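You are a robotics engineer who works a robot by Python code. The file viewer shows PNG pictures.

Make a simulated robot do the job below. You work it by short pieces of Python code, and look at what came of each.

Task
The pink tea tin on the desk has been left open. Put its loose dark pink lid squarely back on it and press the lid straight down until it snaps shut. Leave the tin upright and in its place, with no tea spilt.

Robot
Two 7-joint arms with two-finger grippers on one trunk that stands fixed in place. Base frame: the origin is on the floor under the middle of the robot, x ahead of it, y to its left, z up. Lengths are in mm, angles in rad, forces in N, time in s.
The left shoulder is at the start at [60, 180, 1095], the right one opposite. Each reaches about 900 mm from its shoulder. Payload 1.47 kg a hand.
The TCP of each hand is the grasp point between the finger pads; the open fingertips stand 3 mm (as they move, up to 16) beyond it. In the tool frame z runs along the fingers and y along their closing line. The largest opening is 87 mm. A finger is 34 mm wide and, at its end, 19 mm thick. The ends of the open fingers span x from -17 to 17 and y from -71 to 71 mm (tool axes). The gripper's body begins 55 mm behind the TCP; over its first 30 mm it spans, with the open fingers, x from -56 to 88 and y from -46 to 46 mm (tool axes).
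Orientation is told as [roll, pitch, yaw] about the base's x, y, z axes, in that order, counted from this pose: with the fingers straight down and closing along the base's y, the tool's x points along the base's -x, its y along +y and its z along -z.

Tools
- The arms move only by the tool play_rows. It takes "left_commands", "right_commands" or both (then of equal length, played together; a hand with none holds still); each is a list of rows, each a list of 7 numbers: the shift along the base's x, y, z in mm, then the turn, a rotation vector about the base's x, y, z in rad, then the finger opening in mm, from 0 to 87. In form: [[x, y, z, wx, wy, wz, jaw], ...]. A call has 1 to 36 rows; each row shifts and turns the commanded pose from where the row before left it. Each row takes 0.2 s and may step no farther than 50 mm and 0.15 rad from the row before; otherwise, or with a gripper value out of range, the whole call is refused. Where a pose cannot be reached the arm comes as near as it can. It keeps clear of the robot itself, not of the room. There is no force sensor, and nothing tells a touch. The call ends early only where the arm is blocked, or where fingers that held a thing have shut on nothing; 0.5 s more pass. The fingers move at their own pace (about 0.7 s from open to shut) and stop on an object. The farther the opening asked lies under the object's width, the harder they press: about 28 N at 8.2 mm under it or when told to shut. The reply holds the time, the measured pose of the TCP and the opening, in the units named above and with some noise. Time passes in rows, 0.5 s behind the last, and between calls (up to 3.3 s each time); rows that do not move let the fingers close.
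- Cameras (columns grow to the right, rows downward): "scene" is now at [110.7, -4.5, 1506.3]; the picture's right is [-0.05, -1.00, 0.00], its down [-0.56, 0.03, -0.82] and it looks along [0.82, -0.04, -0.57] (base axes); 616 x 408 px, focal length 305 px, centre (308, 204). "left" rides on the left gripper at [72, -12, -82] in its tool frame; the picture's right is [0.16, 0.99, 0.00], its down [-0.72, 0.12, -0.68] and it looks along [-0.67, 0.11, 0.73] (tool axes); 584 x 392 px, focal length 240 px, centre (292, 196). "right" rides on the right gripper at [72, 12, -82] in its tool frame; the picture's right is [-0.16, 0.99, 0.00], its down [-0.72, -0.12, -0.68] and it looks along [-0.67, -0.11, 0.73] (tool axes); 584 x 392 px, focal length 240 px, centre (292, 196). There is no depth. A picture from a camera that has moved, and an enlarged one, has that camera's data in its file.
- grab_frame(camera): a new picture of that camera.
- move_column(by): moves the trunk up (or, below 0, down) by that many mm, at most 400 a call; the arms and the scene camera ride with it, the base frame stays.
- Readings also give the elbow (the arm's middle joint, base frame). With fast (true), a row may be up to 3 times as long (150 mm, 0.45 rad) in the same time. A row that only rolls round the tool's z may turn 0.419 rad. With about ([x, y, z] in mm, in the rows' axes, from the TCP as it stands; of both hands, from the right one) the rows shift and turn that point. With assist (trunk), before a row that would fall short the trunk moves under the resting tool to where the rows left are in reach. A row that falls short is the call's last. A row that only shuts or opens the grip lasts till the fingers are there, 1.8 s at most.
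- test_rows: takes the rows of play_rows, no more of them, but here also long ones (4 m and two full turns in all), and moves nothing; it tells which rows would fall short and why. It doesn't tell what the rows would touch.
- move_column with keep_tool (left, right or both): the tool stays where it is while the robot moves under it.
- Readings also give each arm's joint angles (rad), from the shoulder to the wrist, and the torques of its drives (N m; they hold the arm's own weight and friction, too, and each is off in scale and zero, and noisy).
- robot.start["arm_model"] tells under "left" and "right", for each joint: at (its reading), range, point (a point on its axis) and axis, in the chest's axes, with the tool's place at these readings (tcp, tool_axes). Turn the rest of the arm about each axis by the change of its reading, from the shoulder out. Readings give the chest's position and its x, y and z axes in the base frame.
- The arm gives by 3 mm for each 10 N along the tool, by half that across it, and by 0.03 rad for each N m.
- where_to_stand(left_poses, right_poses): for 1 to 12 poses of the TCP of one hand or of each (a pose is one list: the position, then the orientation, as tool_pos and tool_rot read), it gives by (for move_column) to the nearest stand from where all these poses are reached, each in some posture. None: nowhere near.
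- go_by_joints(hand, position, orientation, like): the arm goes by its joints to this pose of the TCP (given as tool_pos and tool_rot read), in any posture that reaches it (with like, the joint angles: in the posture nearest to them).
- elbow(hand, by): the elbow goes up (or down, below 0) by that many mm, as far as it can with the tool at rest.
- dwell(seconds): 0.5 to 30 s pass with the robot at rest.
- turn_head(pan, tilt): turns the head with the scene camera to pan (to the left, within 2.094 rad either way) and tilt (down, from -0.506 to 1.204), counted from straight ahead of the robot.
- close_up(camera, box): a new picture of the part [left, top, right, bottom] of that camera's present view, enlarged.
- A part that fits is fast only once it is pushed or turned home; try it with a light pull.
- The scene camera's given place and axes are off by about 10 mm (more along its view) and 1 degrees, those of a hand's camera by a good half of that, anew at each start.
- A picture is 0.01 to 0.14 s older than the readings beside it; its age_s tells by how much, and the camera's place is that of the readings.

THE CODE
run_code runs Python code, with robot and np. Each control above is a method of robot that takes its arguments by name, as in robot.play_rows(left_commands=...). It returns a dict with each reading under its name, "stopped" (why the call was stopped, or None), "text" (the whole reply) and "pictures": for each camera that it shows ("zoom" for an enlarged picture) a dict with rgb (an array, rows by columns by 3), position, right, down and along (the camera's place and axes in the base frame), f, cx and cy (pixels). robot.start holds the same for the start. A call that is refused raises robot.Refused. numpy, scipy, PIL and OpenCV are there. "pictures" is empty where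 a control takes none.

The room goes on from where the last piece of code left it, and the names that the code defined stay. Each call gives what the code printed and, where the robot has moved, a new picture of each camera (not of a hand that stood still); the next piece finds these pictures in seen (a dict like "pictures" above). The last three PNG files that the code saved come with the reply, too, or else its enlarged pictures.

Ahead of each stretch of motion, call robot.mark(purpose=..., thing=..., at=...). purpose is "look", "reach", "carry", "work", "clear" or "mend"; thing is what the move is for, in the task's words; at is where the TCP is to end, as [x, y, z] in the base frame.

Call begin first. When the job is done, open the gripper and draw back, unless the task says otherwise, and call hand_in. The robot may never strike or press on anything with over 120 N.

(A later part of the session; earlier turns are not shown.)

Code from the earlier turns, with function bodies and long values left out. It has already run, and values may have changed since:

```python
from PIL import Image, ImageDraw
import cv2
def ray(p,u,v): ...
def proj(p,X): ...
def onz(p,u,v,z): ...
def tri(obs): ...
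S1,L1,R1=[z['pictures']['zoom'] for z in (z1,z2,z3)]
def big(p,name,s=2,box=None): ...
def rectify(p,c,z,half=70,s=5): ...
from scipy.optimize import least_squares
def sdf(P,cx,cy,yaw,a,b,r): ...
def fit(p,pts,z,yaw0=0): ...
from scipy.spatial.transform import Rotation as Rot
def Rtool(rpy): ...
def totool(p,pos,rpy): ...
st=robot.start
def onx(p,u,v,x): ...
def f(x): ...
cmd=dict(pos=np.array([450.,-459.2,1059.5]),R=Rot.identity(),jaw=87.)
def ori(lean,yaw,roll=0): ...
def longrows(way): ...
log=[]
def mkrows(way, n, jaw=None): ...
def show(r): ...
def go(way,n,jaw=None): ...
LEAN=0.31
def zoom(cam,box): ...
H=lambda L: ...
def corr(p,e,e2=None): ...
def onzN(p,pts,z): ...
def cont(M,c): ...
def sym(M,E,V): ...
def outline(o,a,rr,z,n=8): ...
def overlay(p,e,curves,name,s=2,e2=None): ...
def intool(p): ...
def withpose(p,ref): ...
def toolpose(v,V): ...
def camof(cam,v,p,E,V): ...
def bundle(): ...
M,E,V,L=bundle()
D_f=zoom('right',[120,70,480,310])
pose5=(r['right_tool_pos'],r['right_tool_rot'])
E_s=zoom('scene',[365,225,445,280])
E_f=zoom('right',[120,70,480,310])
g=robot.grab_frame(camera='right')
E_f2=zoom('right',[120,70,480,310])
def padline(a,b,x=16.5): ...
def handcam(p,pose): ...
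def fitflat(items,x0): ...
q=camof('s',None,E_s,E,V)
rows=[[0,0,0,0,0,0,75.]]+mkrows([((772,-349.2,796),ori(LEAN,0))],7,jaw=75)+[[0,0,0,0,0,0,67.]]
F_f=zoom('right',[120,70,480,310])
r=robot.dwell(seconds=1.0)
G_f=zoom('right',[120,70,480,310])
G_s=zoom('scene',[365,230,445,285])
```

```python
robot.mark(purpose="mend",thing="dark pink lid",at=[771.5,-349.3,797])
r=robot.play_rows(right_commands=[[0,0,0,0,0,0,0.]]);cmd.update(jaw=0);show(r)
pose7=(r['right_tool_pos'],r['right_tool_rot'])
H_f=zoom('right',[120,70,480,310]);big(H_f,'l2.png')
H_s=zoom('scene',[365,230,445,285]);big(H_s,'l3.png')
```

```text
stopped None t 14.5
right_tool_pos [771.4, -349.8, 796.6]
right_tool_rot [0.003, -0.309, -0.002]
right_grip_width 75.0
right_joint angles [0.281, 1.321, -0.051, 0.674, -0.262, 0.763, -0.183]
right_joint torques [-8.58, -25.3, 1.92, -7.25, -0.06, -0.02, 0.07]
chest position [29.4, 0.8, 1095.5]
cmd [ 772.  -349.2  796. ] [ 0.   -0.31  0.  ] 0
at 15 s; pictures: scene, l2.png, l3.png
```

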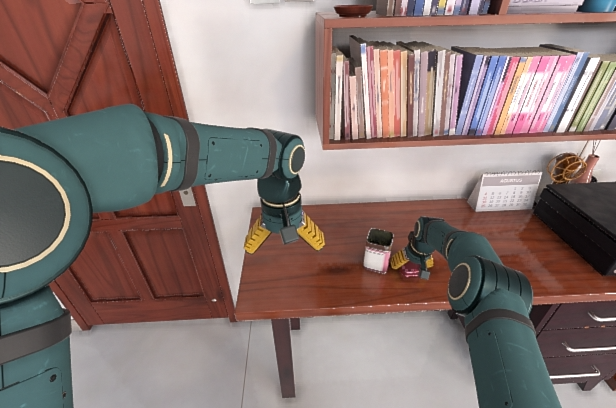

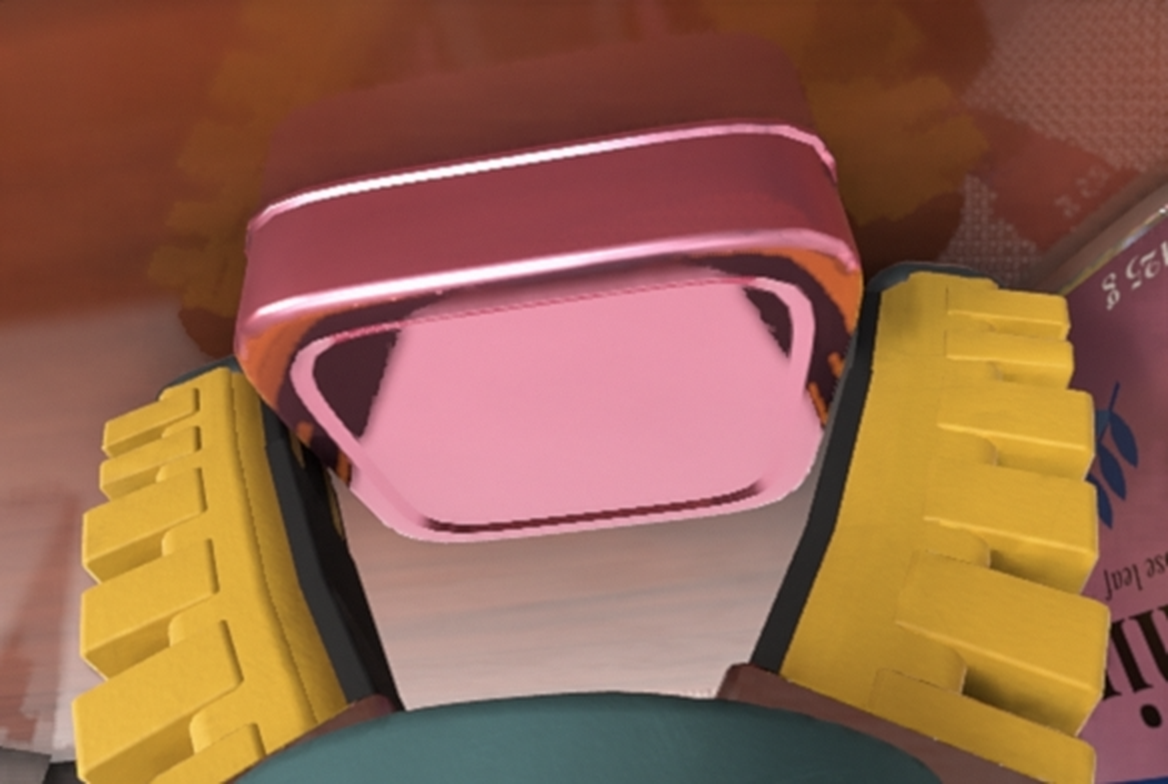

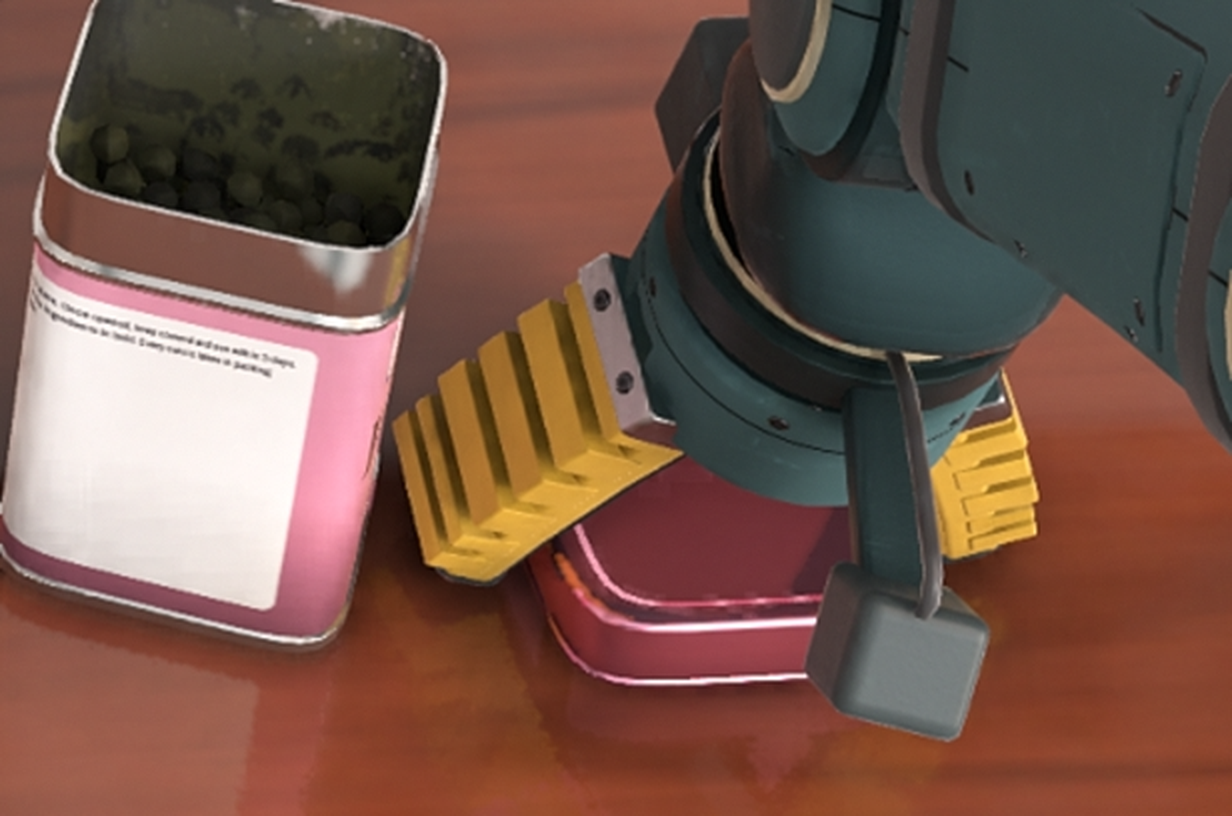

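```python
q=camof('r',None,D_f,E,V);padline((873,373),(883,293));padline((835,515),(873,373))
robot.mark(purpose="carry",thing="dark pink lid",at=[789,-245,912])
r=go([((772,-349.2,802),ori(LEAN,0))],3,jaw=66)
pose8=(r['right_tool_pos'],r['right_tool_rot'])
I_f=zoom('right',[120,70,480,310]);big(I_f,'m2.png')
I_s=zoom('scene',[365,230,445,285]);big(I_s,'m3.png')
```

```text
[ 16.5    38.616 -17.34 ] [16.5   44.547 -1.843] 20.944252486159655
[ 16.5    28.742 -37.849] [ 16.5    38.616 -17.34 ] 25.709467250064954
stopped None t 15.6
right_tool_pos [773.4, -349.6, 801.9]
right_tool_rot [0.003, -0.309, -0.002]
right_grip_width 74.4
right_joint angles [0.278, 1.306, -0.051, 0.688, -0.262, 0.764, -0.182]
right_joint torques [-9.39, -26.86, 1.86, -8.13, 0.05, -0.32, 0.03]
chest position [29.4, 0.7, 1095.4]
cmd [ 772.  -349.2  802. ] [ 0.   -0.31  0.  ] 66
at 16 s; pictures: scene, right, m2.png, m3.png
```

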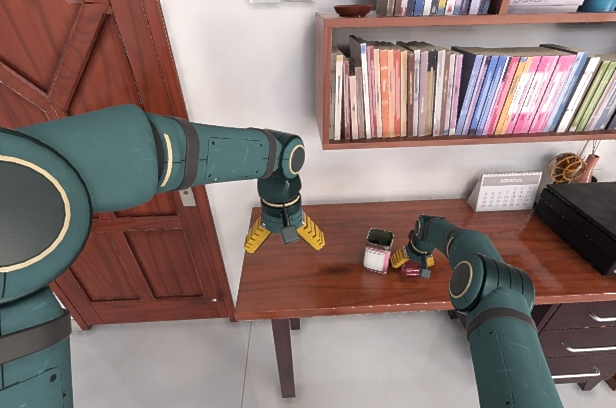

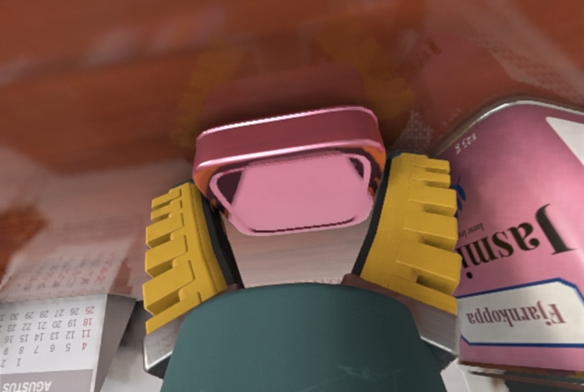

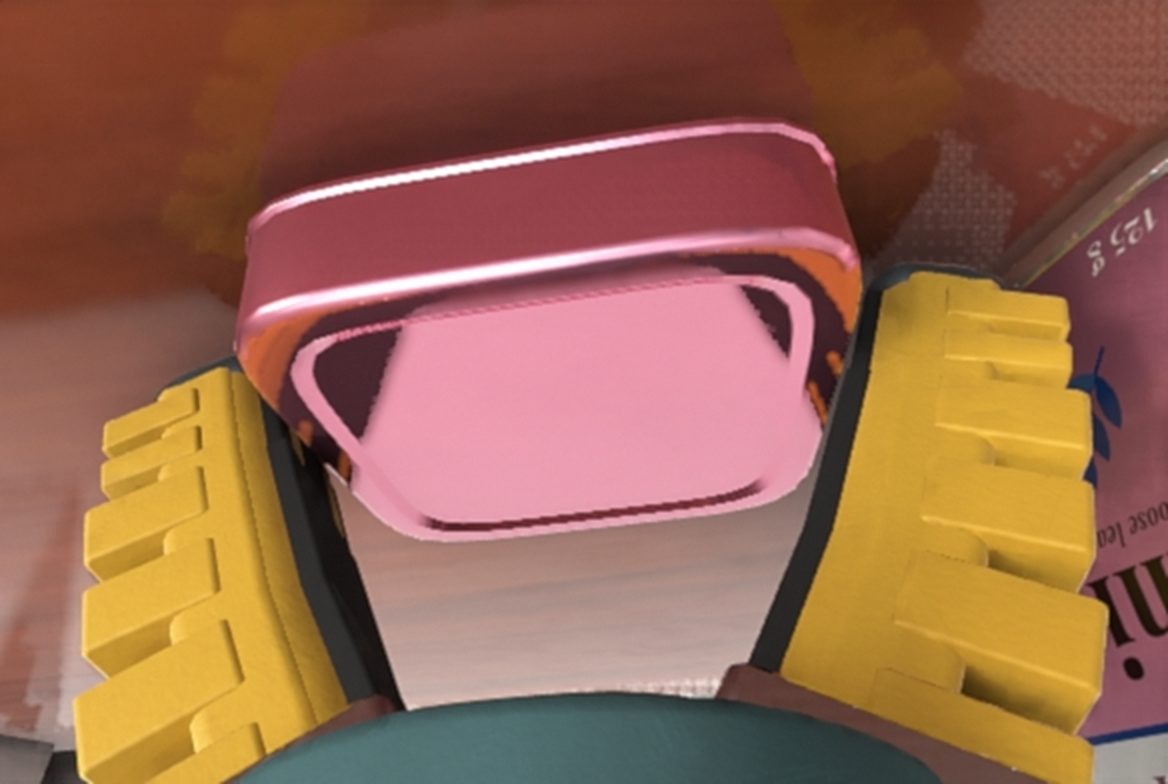

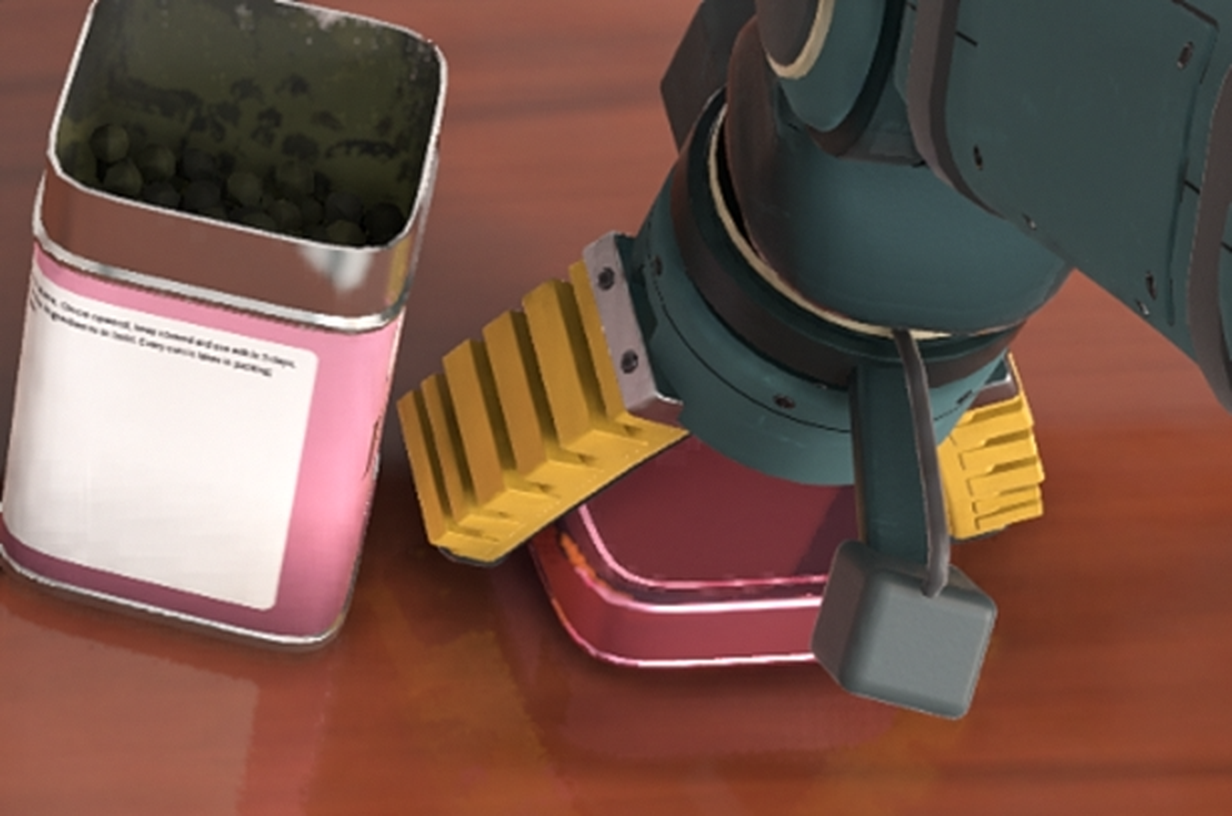

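```python
r=robot.dwell(seconds=1.5);show(r)
pose9=(r['right_tool_pos'],r['right_tool_rot'])
J_f=zoom('right',[120,70,480,310]);big(J_f,'n2.png')
def shift(a,b,box):
    x0,y0,x1,y1=box
    A=cv2.cvtColor(np.asarray(a['rgb']).astype(np.uint8),cv2.COLOR_RGB2GRAY)[y0:y1,x0:x1].astype(np.float32)
    B=cv2.cvtColor(np.asarray(b['rgb']).astype(np.uint8),cv2.COLOR_RGB2GRAY)[y0:y1,x0:x1].astype(np.float32)
    W=np.eye(2,3,dtype=np.float32);cc,W=cv2.findTransformECC(A,B,W,cv2.MOTION_TRANSLATION);return W[:,2],round(cc,3)
for a,b in ((H_f,I_f),(I_f,J_f)): print(shift(a,b,(120,90,200,170)),shift(a,b,(190,240,400,280)))
```

```text
stopped None t 17.1
right_tool_pos [773.4, -349.6, 801.6]
right_tool_rot [0.003, -0.309, -0.002]
right_grip_width 74.4
right_joint angles [0.278, 1.307, -0.051, 0.688, -0.262, 0.764, -0.182]
right_joint torques [-9.28, -27.29, 1.53, -8.25, 0.03, -0.29, 0.04]
chest position [29.5, 0.7, 1095.4]
cmd [ 772.  -349.2  802. ] [ 0.   -0.31  0.  ] 66
(array([ 0.175, -0.53 ], dtype=float32), 0.994) (array([-0.292, -0.515], dtype=float32), 0.983)
(array([-0.043, -0.034], dtype=float32), 0.999) (array([-0.045, -0.048], dtype=float32), 0.999)
at 17 s; pictures: scene, n2.png
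```

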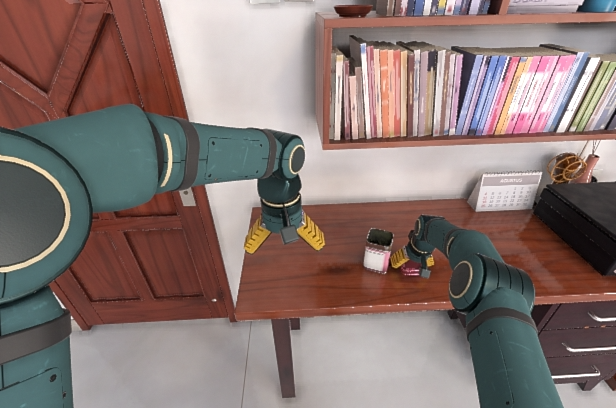

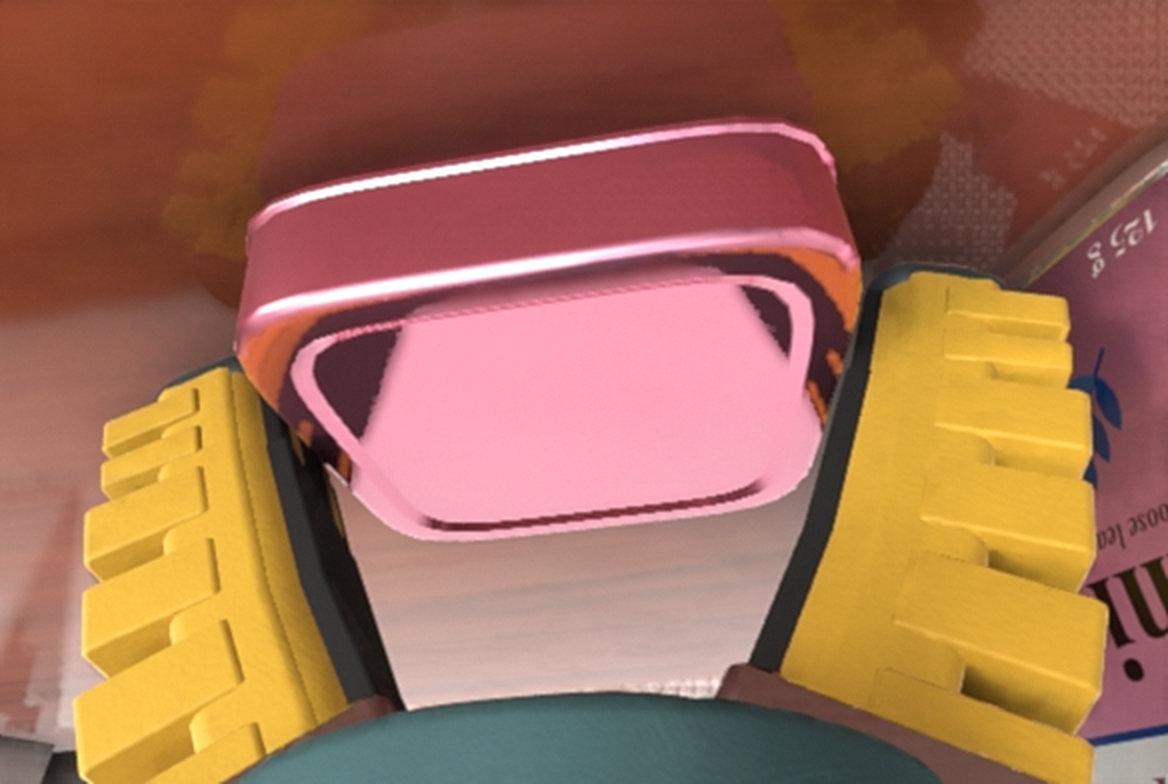

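```python
def tf(q,t,R): # camera into frame (t,R)
    o=dict(q);o['position']=R.T@(q['position']-t)
    for k in ('right','down','along'): o[k]=R.T@q[k]
    return o
def cres(q,c,pts):
    o,a,rr,z=cont(M,c);X=onzN(q,pts,M['h_'+c]);d=X-q['position'];sn=abs(d[:,2])/np.linalg.norm(d,axis=1)
    return sdf(X,0,0,0,a,a,rr)*np.minimum(1,1.3*sn)
lidpts=[('lbot',H([(250,226),(272,208),(320,195),(420,176),(530,158),(640,140),(730,128),(785,130),(820,146),(831,164)])),
        ('ltop',H([(275,415),(325,463),(380,515),(410,535),(455,541),(560,535),(660,523),(735,512),(785,494),(808,472)])),
        ('lin',H([(313,375),(320,352),(350,340),(335,405),(358,438),(440,522),(480,524),(560,517),(660,505),(725,493),(755,483),(792,330),(789,305),(765,289),(790,360)]))]
Rl=Rtool([0,-LEAN,0])
def lidinhand(p,lidpts,free=True):
    q=handcam(p,([0,0,0],[0,-LEAN,0]))
    def f(x): return np.r_[np.concatenate([cres(tf(q,x[:3],Rot.from_euler('xyz',x[3:]).as_matrix()),c,pts) for c,pts in lidpts]),(x[3:5]-[-.003,0])*(0.01 if free else 1e3)]
    r=least_squares(f,[-3,0,-11,0,0,0]);return r.x,np.std(r.fun)
print(lidinhand(J_f,lidpts));LH,_=lidinhand(J_f,lidpts,False);print(LH,_)
YAW=M['tyaw']-LH[5]
tin=np.array([787.7,-244.3,M['zd']+M['h_rim']])
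tgt=tin-Rot.from_euler('z',YAW).apply(LH[:3]);print(YAW,tgt)
way=[((767,-351,860),ori(LEAN,0)),((765,-349,915),ori(LEAN,-.02)),((772,-320,937),ori(LEAN,-.17)),((785,-270,935),ori(LEAN,-.36)),(tgt+[0,0,12],ori(LEAN,YAW))]
rows=mkrows(way,18);print(np.array(rows));print(robot.test_rows(right_commands=rows+[[0,0,-35,0,0,0,66]])['text'])
```

```text
(array([ -3.592,   0.136, -10.787,   0.001,  -0.003,   0.004]), np.float64(0.2910496244872236))
[ -3.75    0.141 -10.679  -0.003  -0.      0.   ] 0.29927722556090586
-0.4099214161464448 [ 791.083 -245.924  908.343]
[[-0.542 -0.304  4.938  0.     0.     0.    66.   ]
 [-0.821 -0.417  7.754  0.     0.     0.    66.   ]
 [-1.033 -0.449 10.424  0.     0.     0.    66.   ]
 [-1.134 -0.384 12.863  0.     0.     0.    66.   ]
 [-1.075 -0.222 14.993  0.     0.     0.    66.   ]
 [-0.895  0.039 17.212 -0.    -0.    -0.001 66.   ]
 [-0.861  0.453 19.908 -0.    -0.    -0.005 66.   ]
 [-0.571  0.933 18.636 -0.    -0.    -0.009 66.   ]
 [ 0.681  4.147 13.944  0.    -0.    -0.027 66.   ]
 [ 3.577 14.667 11.421  0.    -0.    -0.077 66.   ]
 [ 3.802 15.221  2.889  0.     0.    -0.072 66.   ]
 [ 3.832 14.79  -0.289  0.     0.    -0.063 66.   ]
 [ 3.784 14.373 -0.589  0.     0.    -0.055 66.   ]
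 [ 3.29  12.595 -0.8    0.     0.    -0.041 66.   ]
 [ 2.607 10.196 -2.125  0.     0.    -0.026 66.   ]
 [ 2.033  8.038 -5.024  0.    -0.    -0.017 66.   ]
 [ 1.479  5.885 -4.731  0.    -0.    -0.011 66.   ]
 [ 0.929  3.713 -3.08   0.    -0.    -0.006 66.   ]]
every row is in reach
at 17 s; pictures: scene
```

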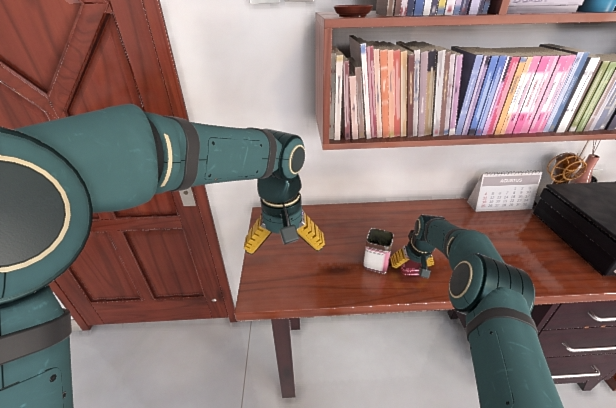

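```python
robot.mark(purpose="carry",thing="dark pink lid",at=[791,-246,908])
r=go(way,20)
pose10=(r['right_tool_pos'],r['right_tool_rot'])
K_f=zoom('right',[150,30,430,218]);K_s=zoom('scene',[340,205,420,280])
def ov(p,q,curves,name,s=2):
    im=Image.fromarray(np.asarray(p['rgb']).astype(np.uint8));im=im.resize((im.width*s,im.height*s),Image.LANCZOS);d=ImageDraw.Draw(im)
    for C,col in zip(curves,['lime','cyan','yellow','red','blue','orange','white','magenta']):
        for u,v in proj(q,C)*s: d.ellipse([u-1,v-1,u+1,v+1],fill=col)
    im.save(name)
tc=[outline(*cont(M,c)) for c in ('rim','bead','base')]
ov(K_f,handcam(K_f,pose10),tc,'o1.png');ov(K_s,camof('s',None,K_s,E,V),tc,'o2.png')
K_f2=zoom('right',[120,70,480,310]);print(shift(J_f,K_f2,(130,100,200,170)),shift(J_f,K_f2,(200,240,390,270)))
```

```text
stopped stopped in row 8 (right hand): the held thing left the tool; the commanded pose is now the measured one t 18.9
right_tool_pos [765.9, -351.6, 891.1]
right_tool_rot [0.004, -0.31, -0.011]
right_grip_width 66.8
right_joint angles [0.23, 1.112, -0.063, 0.836, -0.26, 0.815, -0.15]
right_joint torques [-9.46, -26.27, 1.32, -8.53, 0.08, -0.34, -0.03]
chest position [29.3, 0.7, 1095.5]
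cmd [ 791.083 -245.924  920.343] [-0.   -0.31 -0.41] 66
Traceback (most recent call last):
  File "code26", line 13, in <module>
    K_f2=zoom('right',[120,70,480,310]);print(shift(J_f,K_f2,(130,100,200,170)),shift(J_f,K_f2,(200,240,390,270)))
                                              ~~~~~^^^^^^^^^^^^^^^^^^^^^^^^^^^^
  File "code24", line 9, in shift
    W=np.eye(2,3,dtype=np.float32);cc,W=cv2.findTransformECC(A,B,W,cv2.MOTION_TRANSLATION);return W[:,2],round(cc,3)
                                        ~~~~~~~~~~~~~~~~~~~~^^^^^^^^^^^^^^^^^^^^^^^^^^^^^^
cv2.error: OpenCV(4.12.0) /io/opencv/modules/video/src/ecc.cpp:574: error: (-7:Iterations do not converge) NaN encountered. in function 'findTransformECC'
at 19 s; pictures: scene, right, o1.png, o2.png
```

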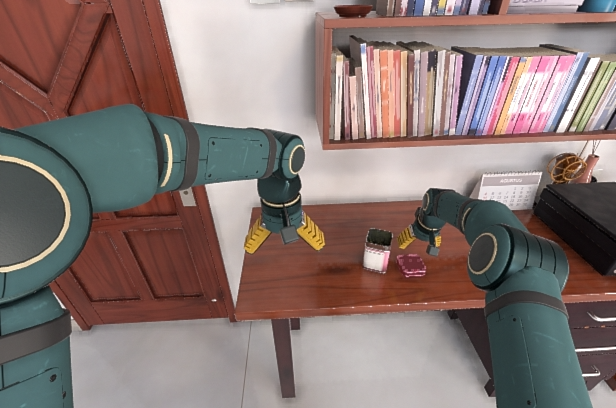

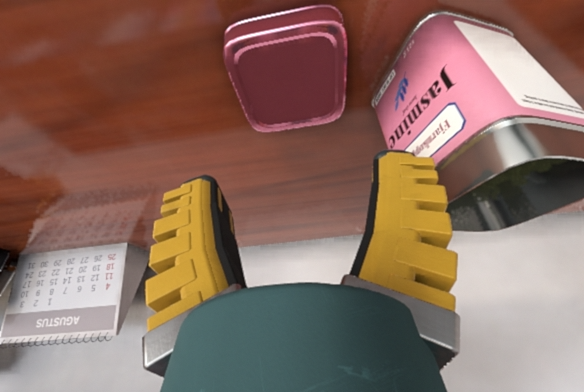

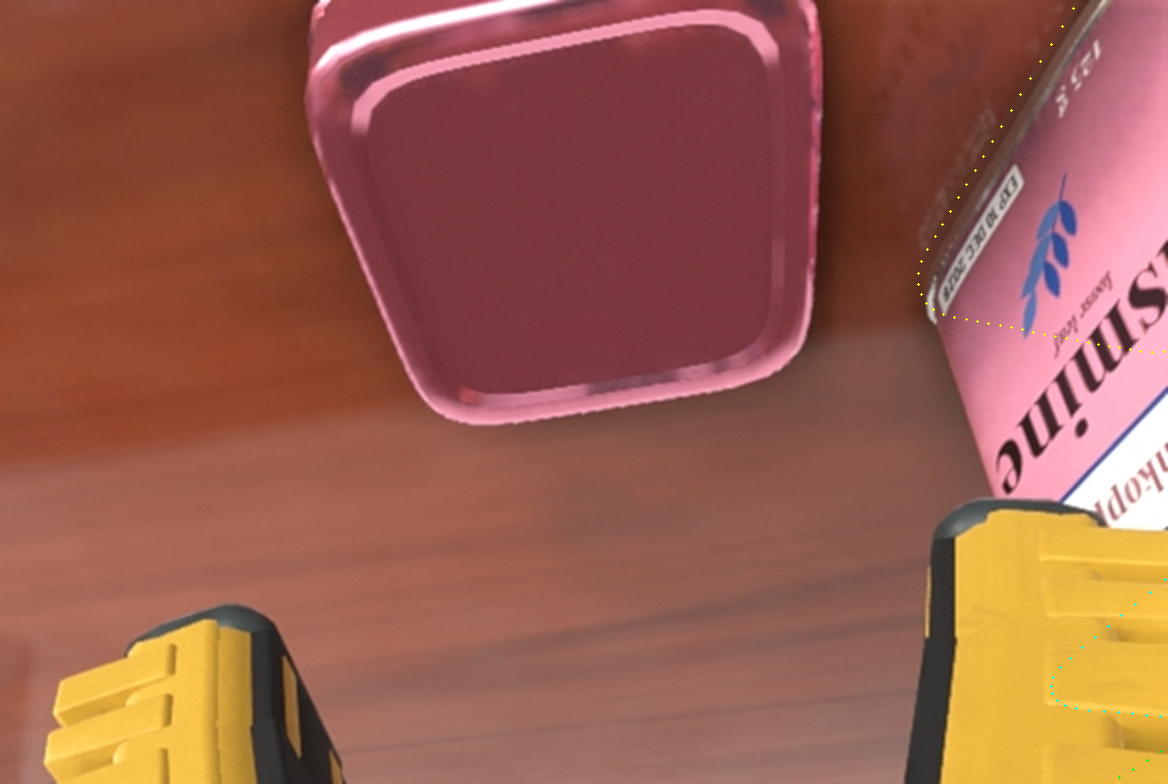

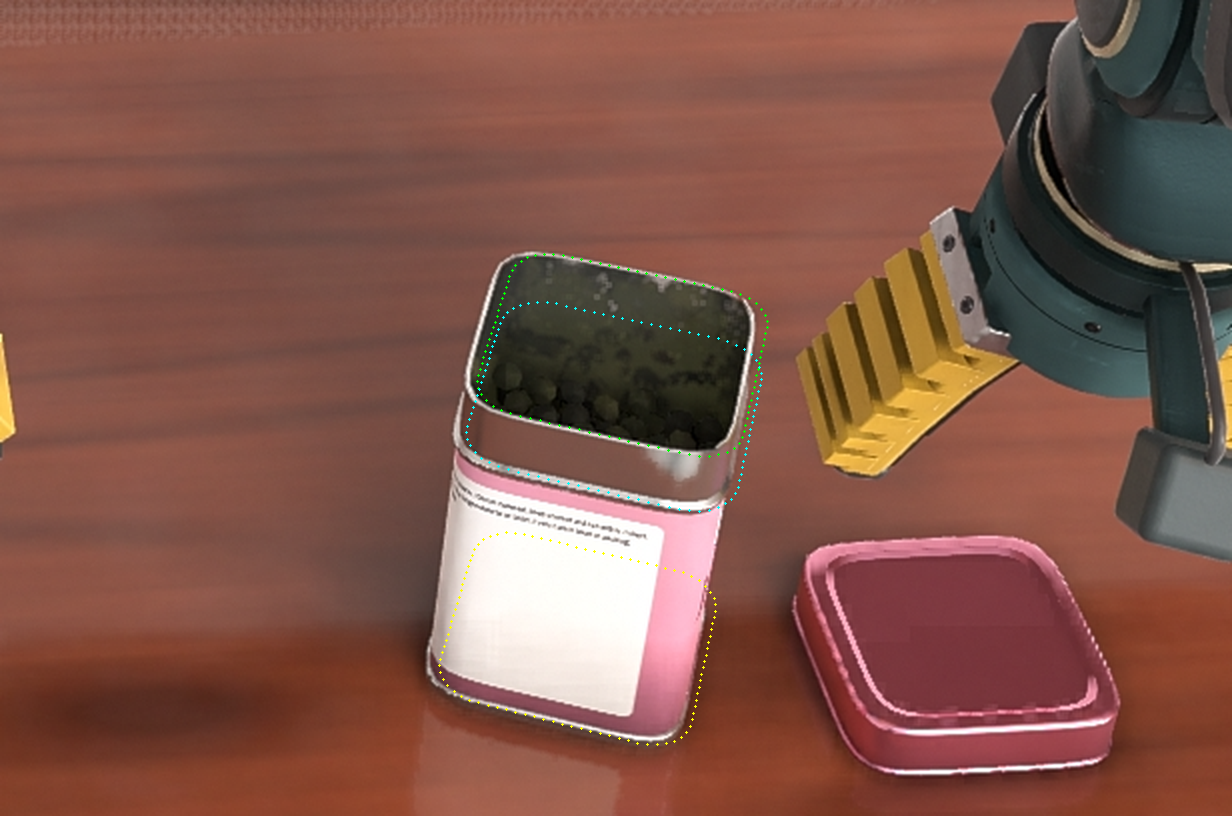

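```python
cmd.update(pos=np.array(r['right_tool_pos']),R=Rot.from_euler('xyz',r['right_tool_rot']))
print(r['text'][:300])
K_l=zoom('right',[195,0,395,135]);K_t=zoom('right',[340,0,584,245]);K_s2=zoom('scene',[355,222,435,282]);K_L=zoom('left',[40,110,160,220])
lc=[outline(*cont(M,c)) for c in ('lbot','lin','ltop')]
ov(K_l,handcam(K_l,pose10),lc,'p1.png');ov(K_t,handcam(K_t,pose10),tc,'p2.png');ov(K_s2,camof('s',None,K_s2,E,V),tc+lc,'p3.png')
print(shift(S1,zoom('scene',[345,210,445,290]),(320,0,616,60)))
S0b=robot.grab_frame(camera='scene')['pictures']['scene'];print(shift(st['pictures']['scene'],S0b,(330,30,600,150)))
```

```text
t: 18.9
left_tool_pos: [535.6, 28.7, 1110.0]
left_tool_rot: [0.0, -0.002, 0.0]
left_grip_width: 86.8
left_joint angles: [-0.429, 0.536, -0.012, 1.607, -0.34, 1.168, 0.579]
left_joint torques: [-6.33, -13.62, 2.04, -8.9, 0.02, -0.09, 0.15]
left_elbow: [260.3, 196.5, 1401.8]
right_tool_pos: [765.9, -3
Traceback (most recent call last):
  File "code27", line 7, in <module>
    print(shift(S1,zoom('scene',[345,210,445,290]),(320,0,616,60)))
          ~~~~~^^^^^^^^^^^^^^^^^^^^^^^^^^^^^^^^^^^^^^^^^^^^^^^^^^^
  File "code24", line 9, in shift
    W=np.eye(2,3,dtype=np.float32);cc,W=cv2.findTransformECC(A,B,W,cv2.MOTION_TRANSLATION);return W[:,2],round(cc,3)
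                                        ~~~~~~~~~~~~~~~~~~~~^^^^^^^^^^^^^^^^^^^^^^^^^^^^^^
cv2.error: OpenCV(4.12.0) /io/opencv/modules/video/src/ecc.cpp:589: error: (-7:Iterations do not converge) The algorithm stopped before its convergence. The correlation is going to be minimized. Images may be uncorrelated or non-overlapped in function 'findTransformECC'
at 19 s; pictures: p1.png, p2.png, p3.png
```

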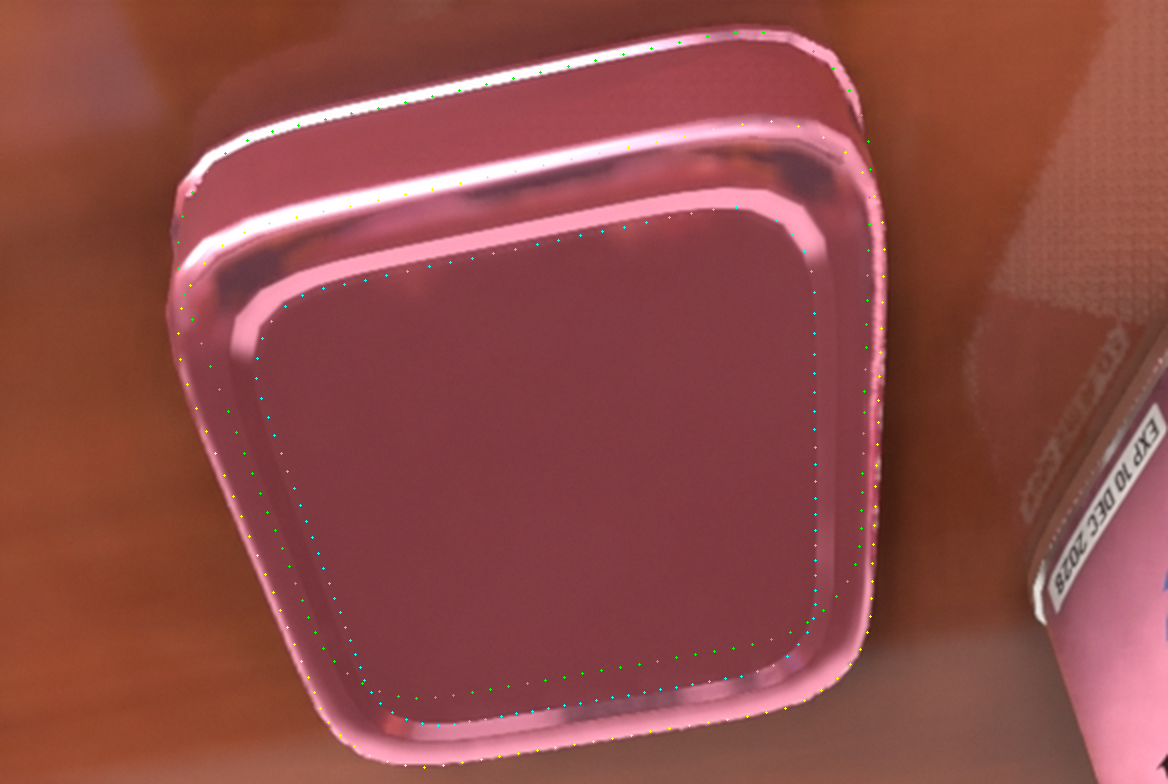

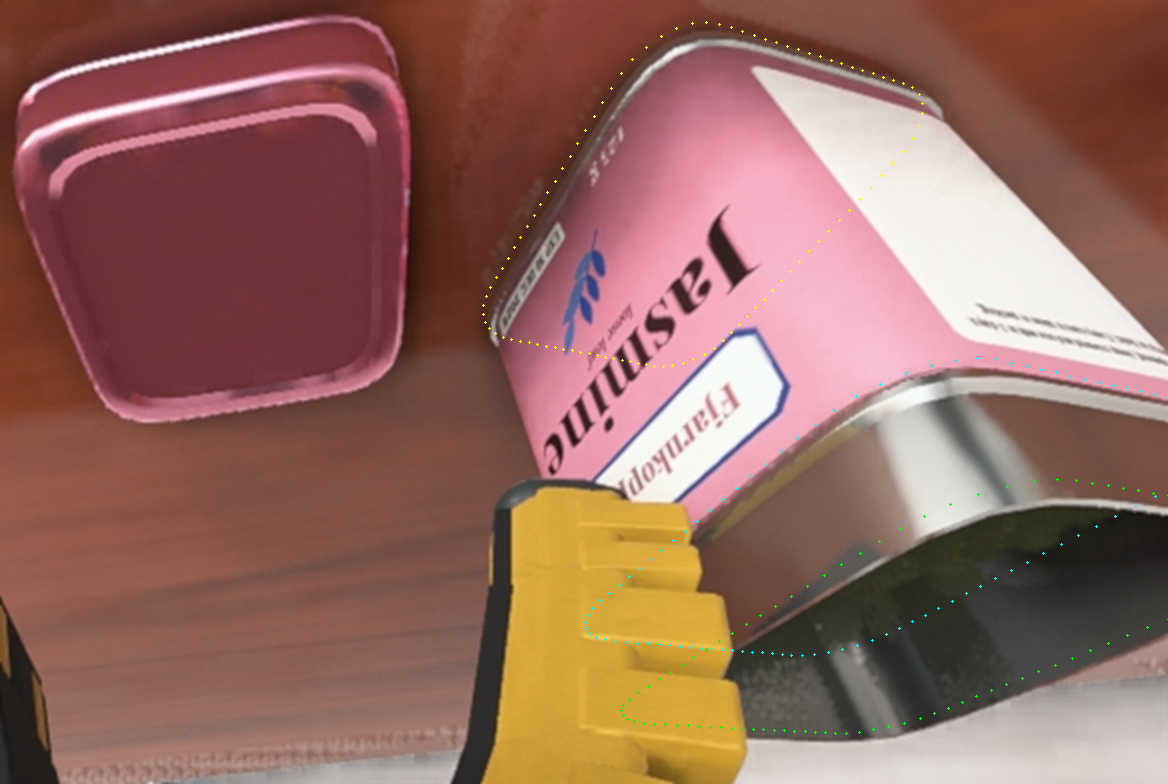

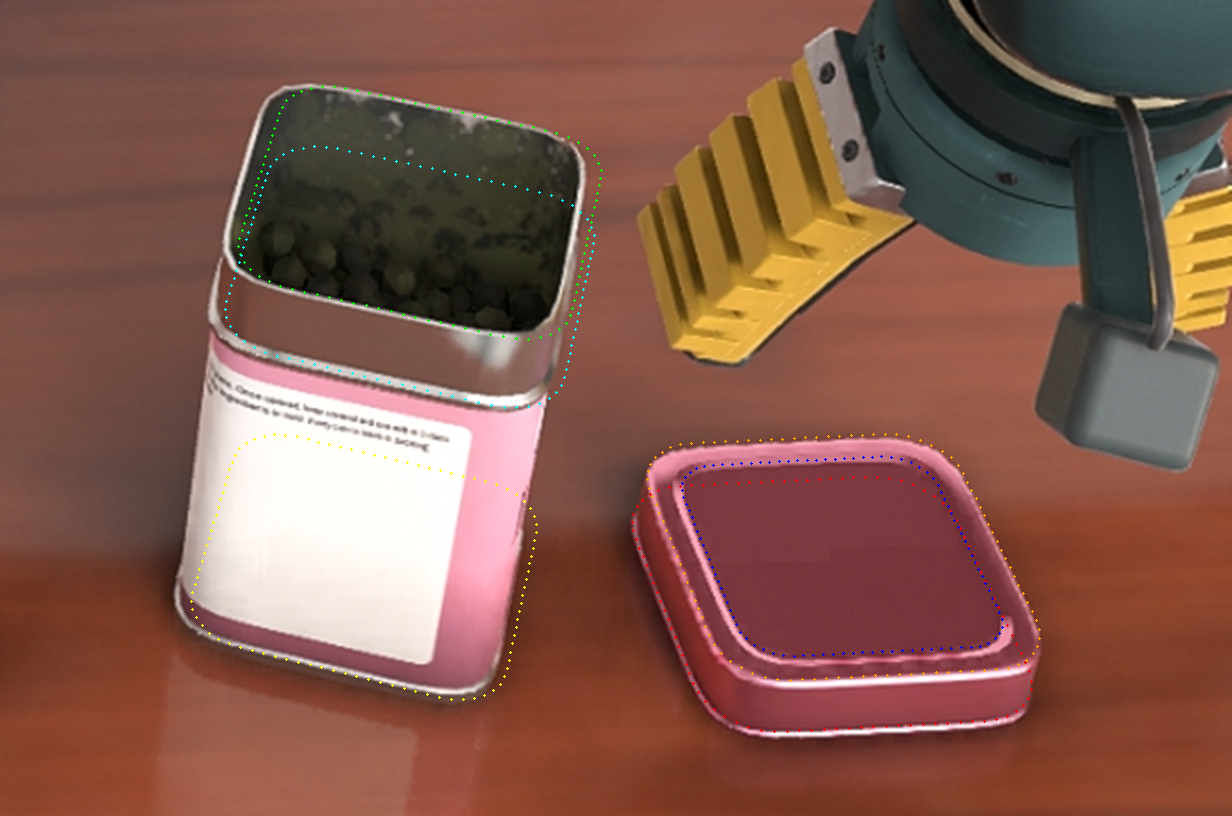

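```python
q=handcam(K_t,pose10);qs=camof('s',None,K_s2,E,V)
hb=(q,'base',H([(495,320),(560,195),(630,88),(665,56),(705,41),(750,46),(830,71),(915,98)]))
hr=(q,'rim',H([(750,632),(830,588),(900,551),(970,520),(1040,504),(1110,505),(1160,511),(1150,650),(1050,692),(960,725),(880,740),(790,740)]))
sr=(qs,'rim',H([(310,85),(400,99),(500,122),(555,137),(580,165),(574,225),(560,290),(535,326),(490,330),(400,313),(300,290),(250,272),(228,240),(240,185),(262,120),(283,92)]))
print(fitflat([hb],[790,-241,-.4]),fitflat([hr],[790,-241,-.4]),fitflat([sr],[790,-241,-.4]))
def go(way,n,jaw=None,tail=[]):
    rows=mkrows(way,n,jaw)+tail
    r=robot.play_rows(right_commands=rows)
    cmd['pos']=np.array(way[-1][0],float);cmd['R']=way[-1][1];cmd['jaw']=rows[-1][6]
    if r['stopped']: cmd.update(pos=np.array(r['right_tool_pos']),R=Rot.from_euler('xyz',r['right_tool_rot']))
    log.append(r);show(r);return r
robot.mark(purpose="mend",thing="dark pink lid",at=[773,-349.4,796])
r=go([((773,-349.2,795.5),ori(LEAN,0))],10,jaw=76.5,tail=[[0,0,0,0,0,0,0.]])
pose11=(r['right_tool_pos'],r['right_tool_rot'])
L_f=zoom('right',[120,70,480,310]);big(L_f,'q2.png')
L_s=zoom('scene',[365,230,445,285]);big(L_s,'q3.png')
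```

```text
(array([ 790.546, -241.797,   -0.398]), np.float64(0.33559115960242925)) (array([ 793.155, -237.856,   -0.283]), np.float64(1.1543349317440876)) (array([ 789.054, -241.513,   -0.399]), np.float64(0.46546130468602526))
stopped None t 22.5
right_tool_pos [772.4, -349.8, 796.9]
right_tool_rot [0.003, -0.312, -0.002]
right_grip_width 75.5
right_joint angles [0.279, 1.323, -0.056, 0.67, -0.255, 0.761, -0.185]
right_joint torques [-9.17, -24.8, 1.41, -7.41, 0.01, -0.07, 0.02]
chest position [29.4, 0.8, 1095.5]
cmd [ 773.  -349.2  795.5] [ 0.   -0.31  0.  ] 0.0
at 23 s; pictures: scene, right, q2.png, q3.png
```

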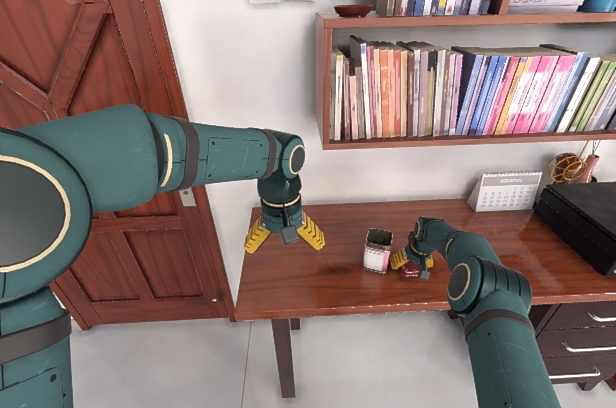

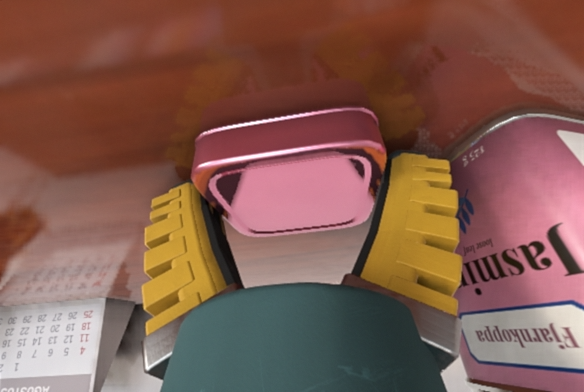

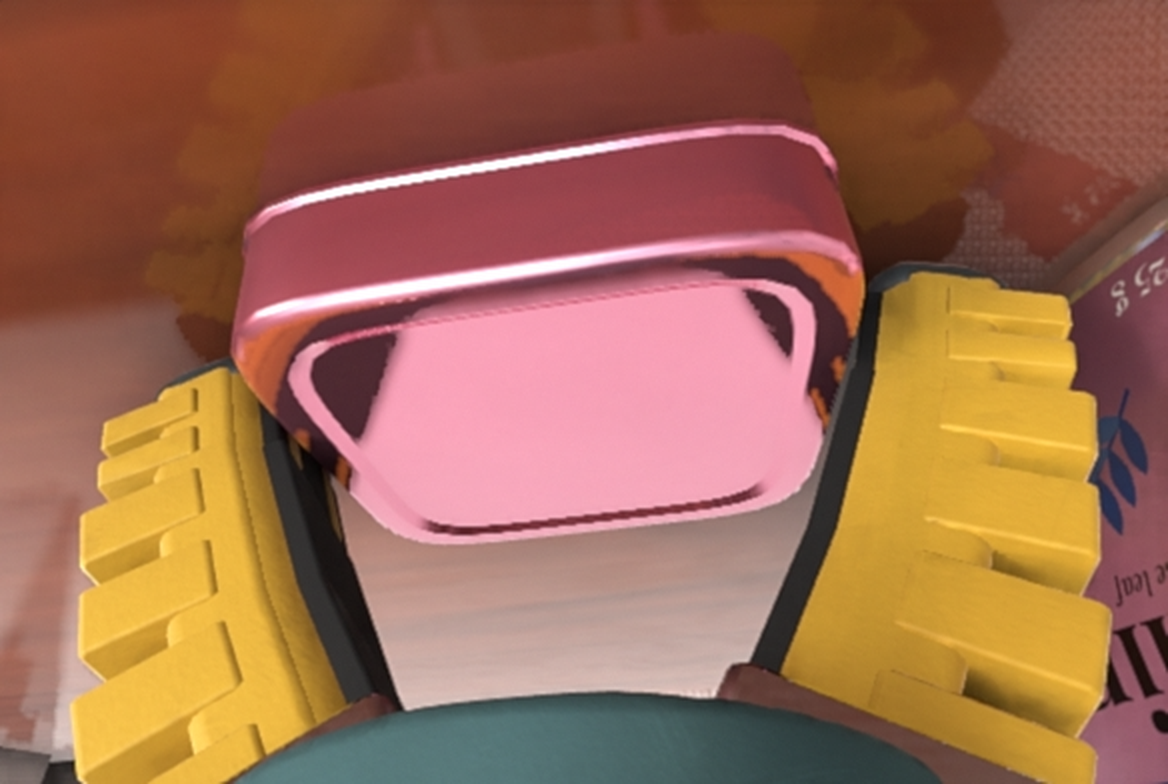

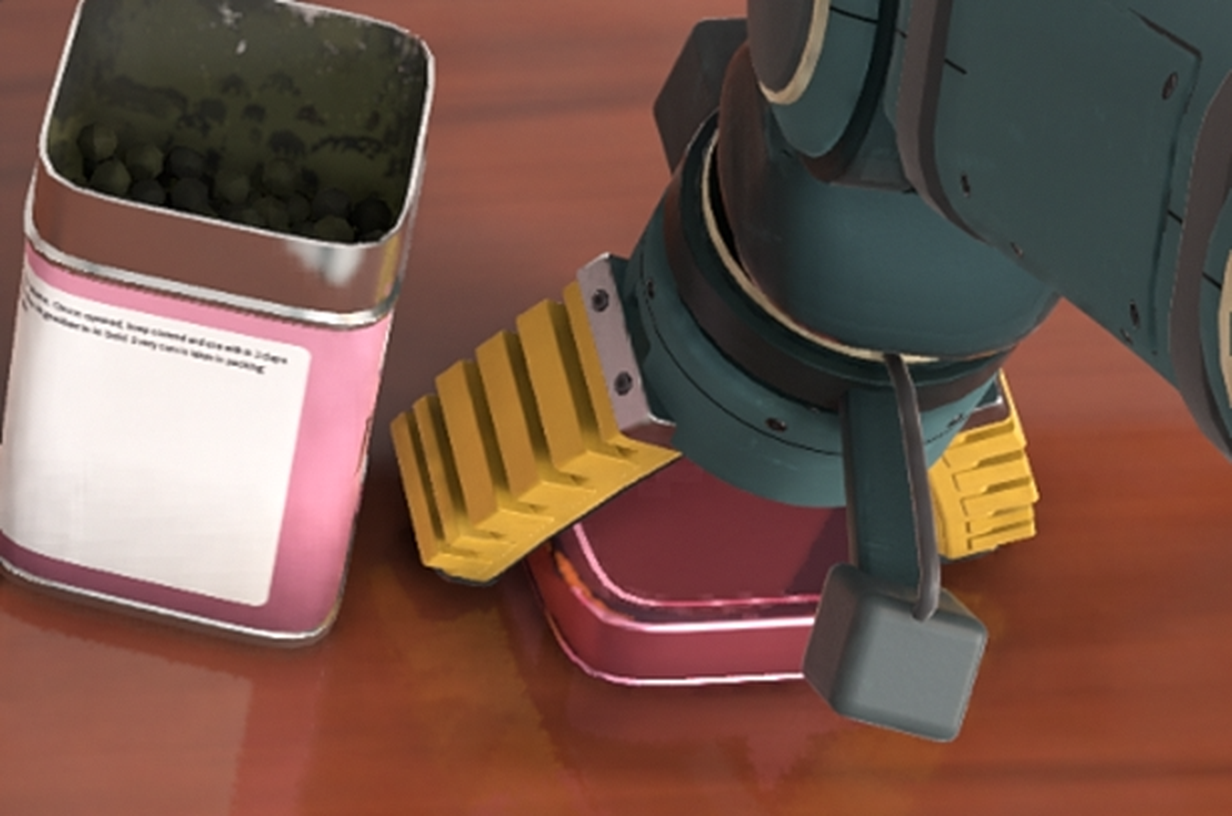

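```python
robot.mark(purpose="carry",thing="dark pink lid",at=[793,-243,908])
r=go([((770,-350,805),ori(LEAN,0)),((764,-351.5,828),ori(LEAN,0))],7)
M_f=zoom('right',[120,70,480,310]);big(M_f,'r2.png')
def slip(a,b):
    try: print(shift(a,b,(130,100,200,170)),shift(a,b,(200,240,390,270)))
    except Exception as e: print('no match')
slip(L_f,M_f)
```

```text
stopped None t 24.3
right_tool_pos [763.2, -351.3, 827.0]
right_tool_rot [0.003, -0.312, -0.002]
right_grip_width 74.6
right_joint angles [0.264, 1.213, -0.065, 0.81, -0.258, 0.735, -0.171]
right_joint torques [-9.48, -26.67, 1.87, -8.59, 0.06, -0.24, 0.04]
chest position [29.4, 0.7, 1095.5]
cmd [ 764.  -351.5  828. ] [ 0.   -0.31  0.  ] 0.0
(array([ 0.672, -0.966], dtype=float32), 0.993) (array([ 0.251, -0.592], dtype=float32), 0.982)
at 24 s; pictures: scene, right, r2.png
```

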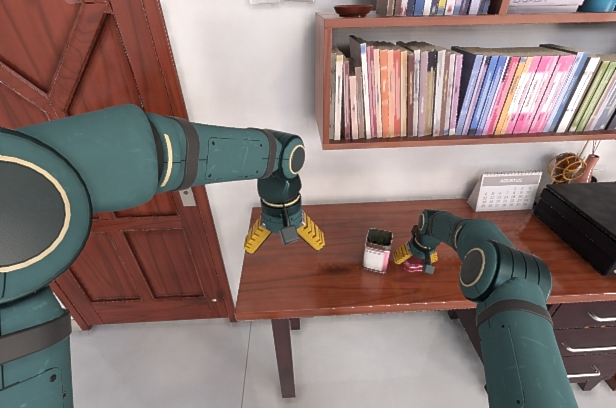

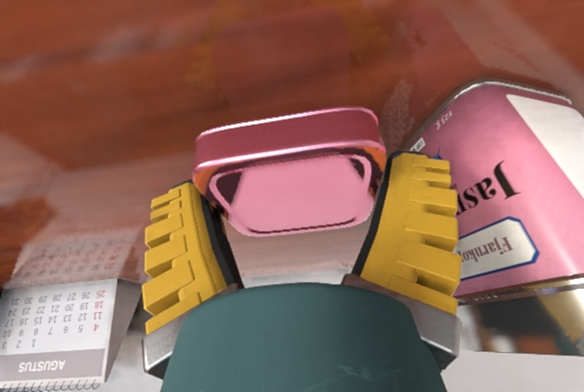

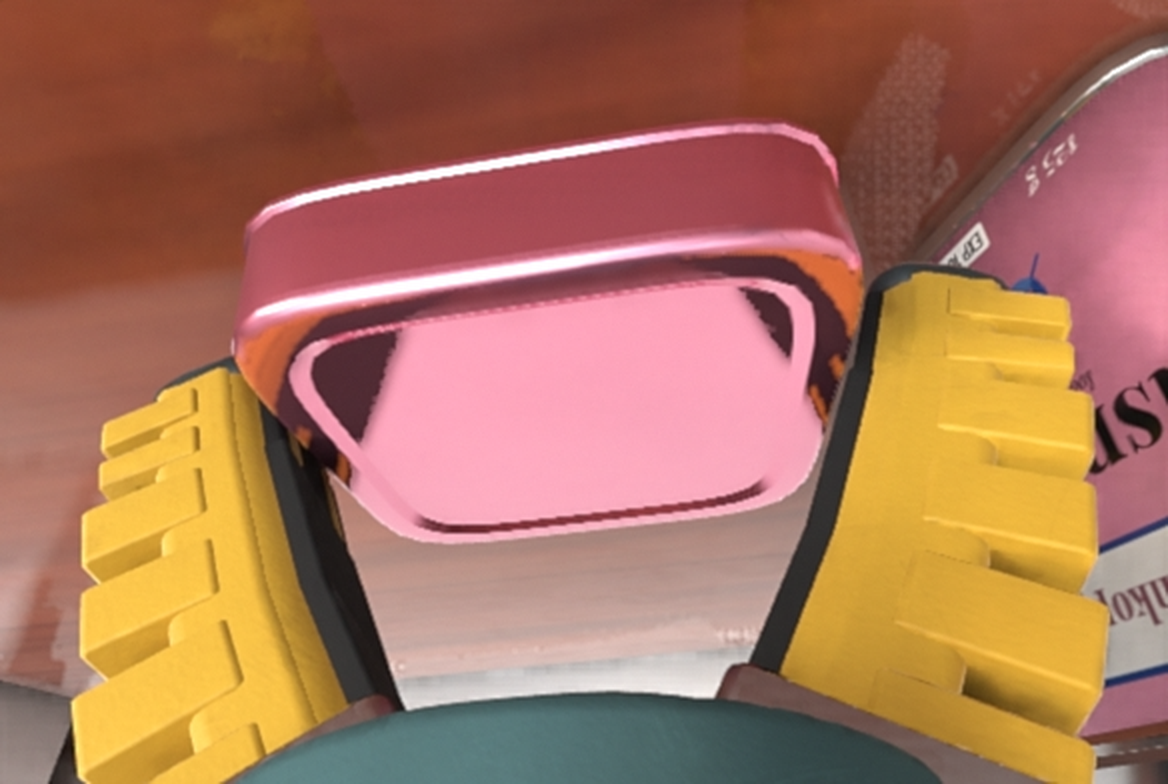

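```python
robot.mark(purpose="carry",thing="dark pink lid",at=[794,-243,908])
YAW=-0.398
way=[((760,-352,870),ori(LEAN,0)),((761,-348,915),ori(LEAN,-.02)),((771,-320,936),ori(LEAN,-.16)),((786,-268,934),ori(LEAN,-.35)),((793.8,-243.3,920),ori(LEAN,YAW))]
r=go(way,24)
pose12=(r['right_tool_pos'],r['right_tool_rot'])
M.update(tx=790,ty=-241.6,tyaw=-.398)
tc=[outline(*cont(M,c)) for c in ('rim','bead','base')]
N_f=zoom('right',[150,20,430,208]);N_s=zoom('scene',[340,205,420,280]);N_f2=zoom('right',[120,70,480,310])
ov(N_f,handcam(N_f,pose12),tc,'s1.png');ov(N_s,camof('s',None,N_s,E,V),tc,'s2.png')
slip(M_f,N_f2)
```

```text
stopped None t 29.3
right_tool_pos [795.1, -241.1, 918.9]
right_tool_rot [-0.003, -0.309, -0.395]
right_grip_width 74.6
right_joint angles [-0.037, 1.211, -0.264, 0.71, -0.253, 0.93, 0.445]
right_joint torques [-10.15, -27.23, 0.46, -8.5, -0.26, -0.36, 0.05]
chest position [29.6, 0.7, 1095.4]
cmd [ 793.8 -243.3  920. ] [ 0.    -0.31  -0.398] 0.0
no match
at 29 s; pictures: scene, right, s1.png, s2.png
```

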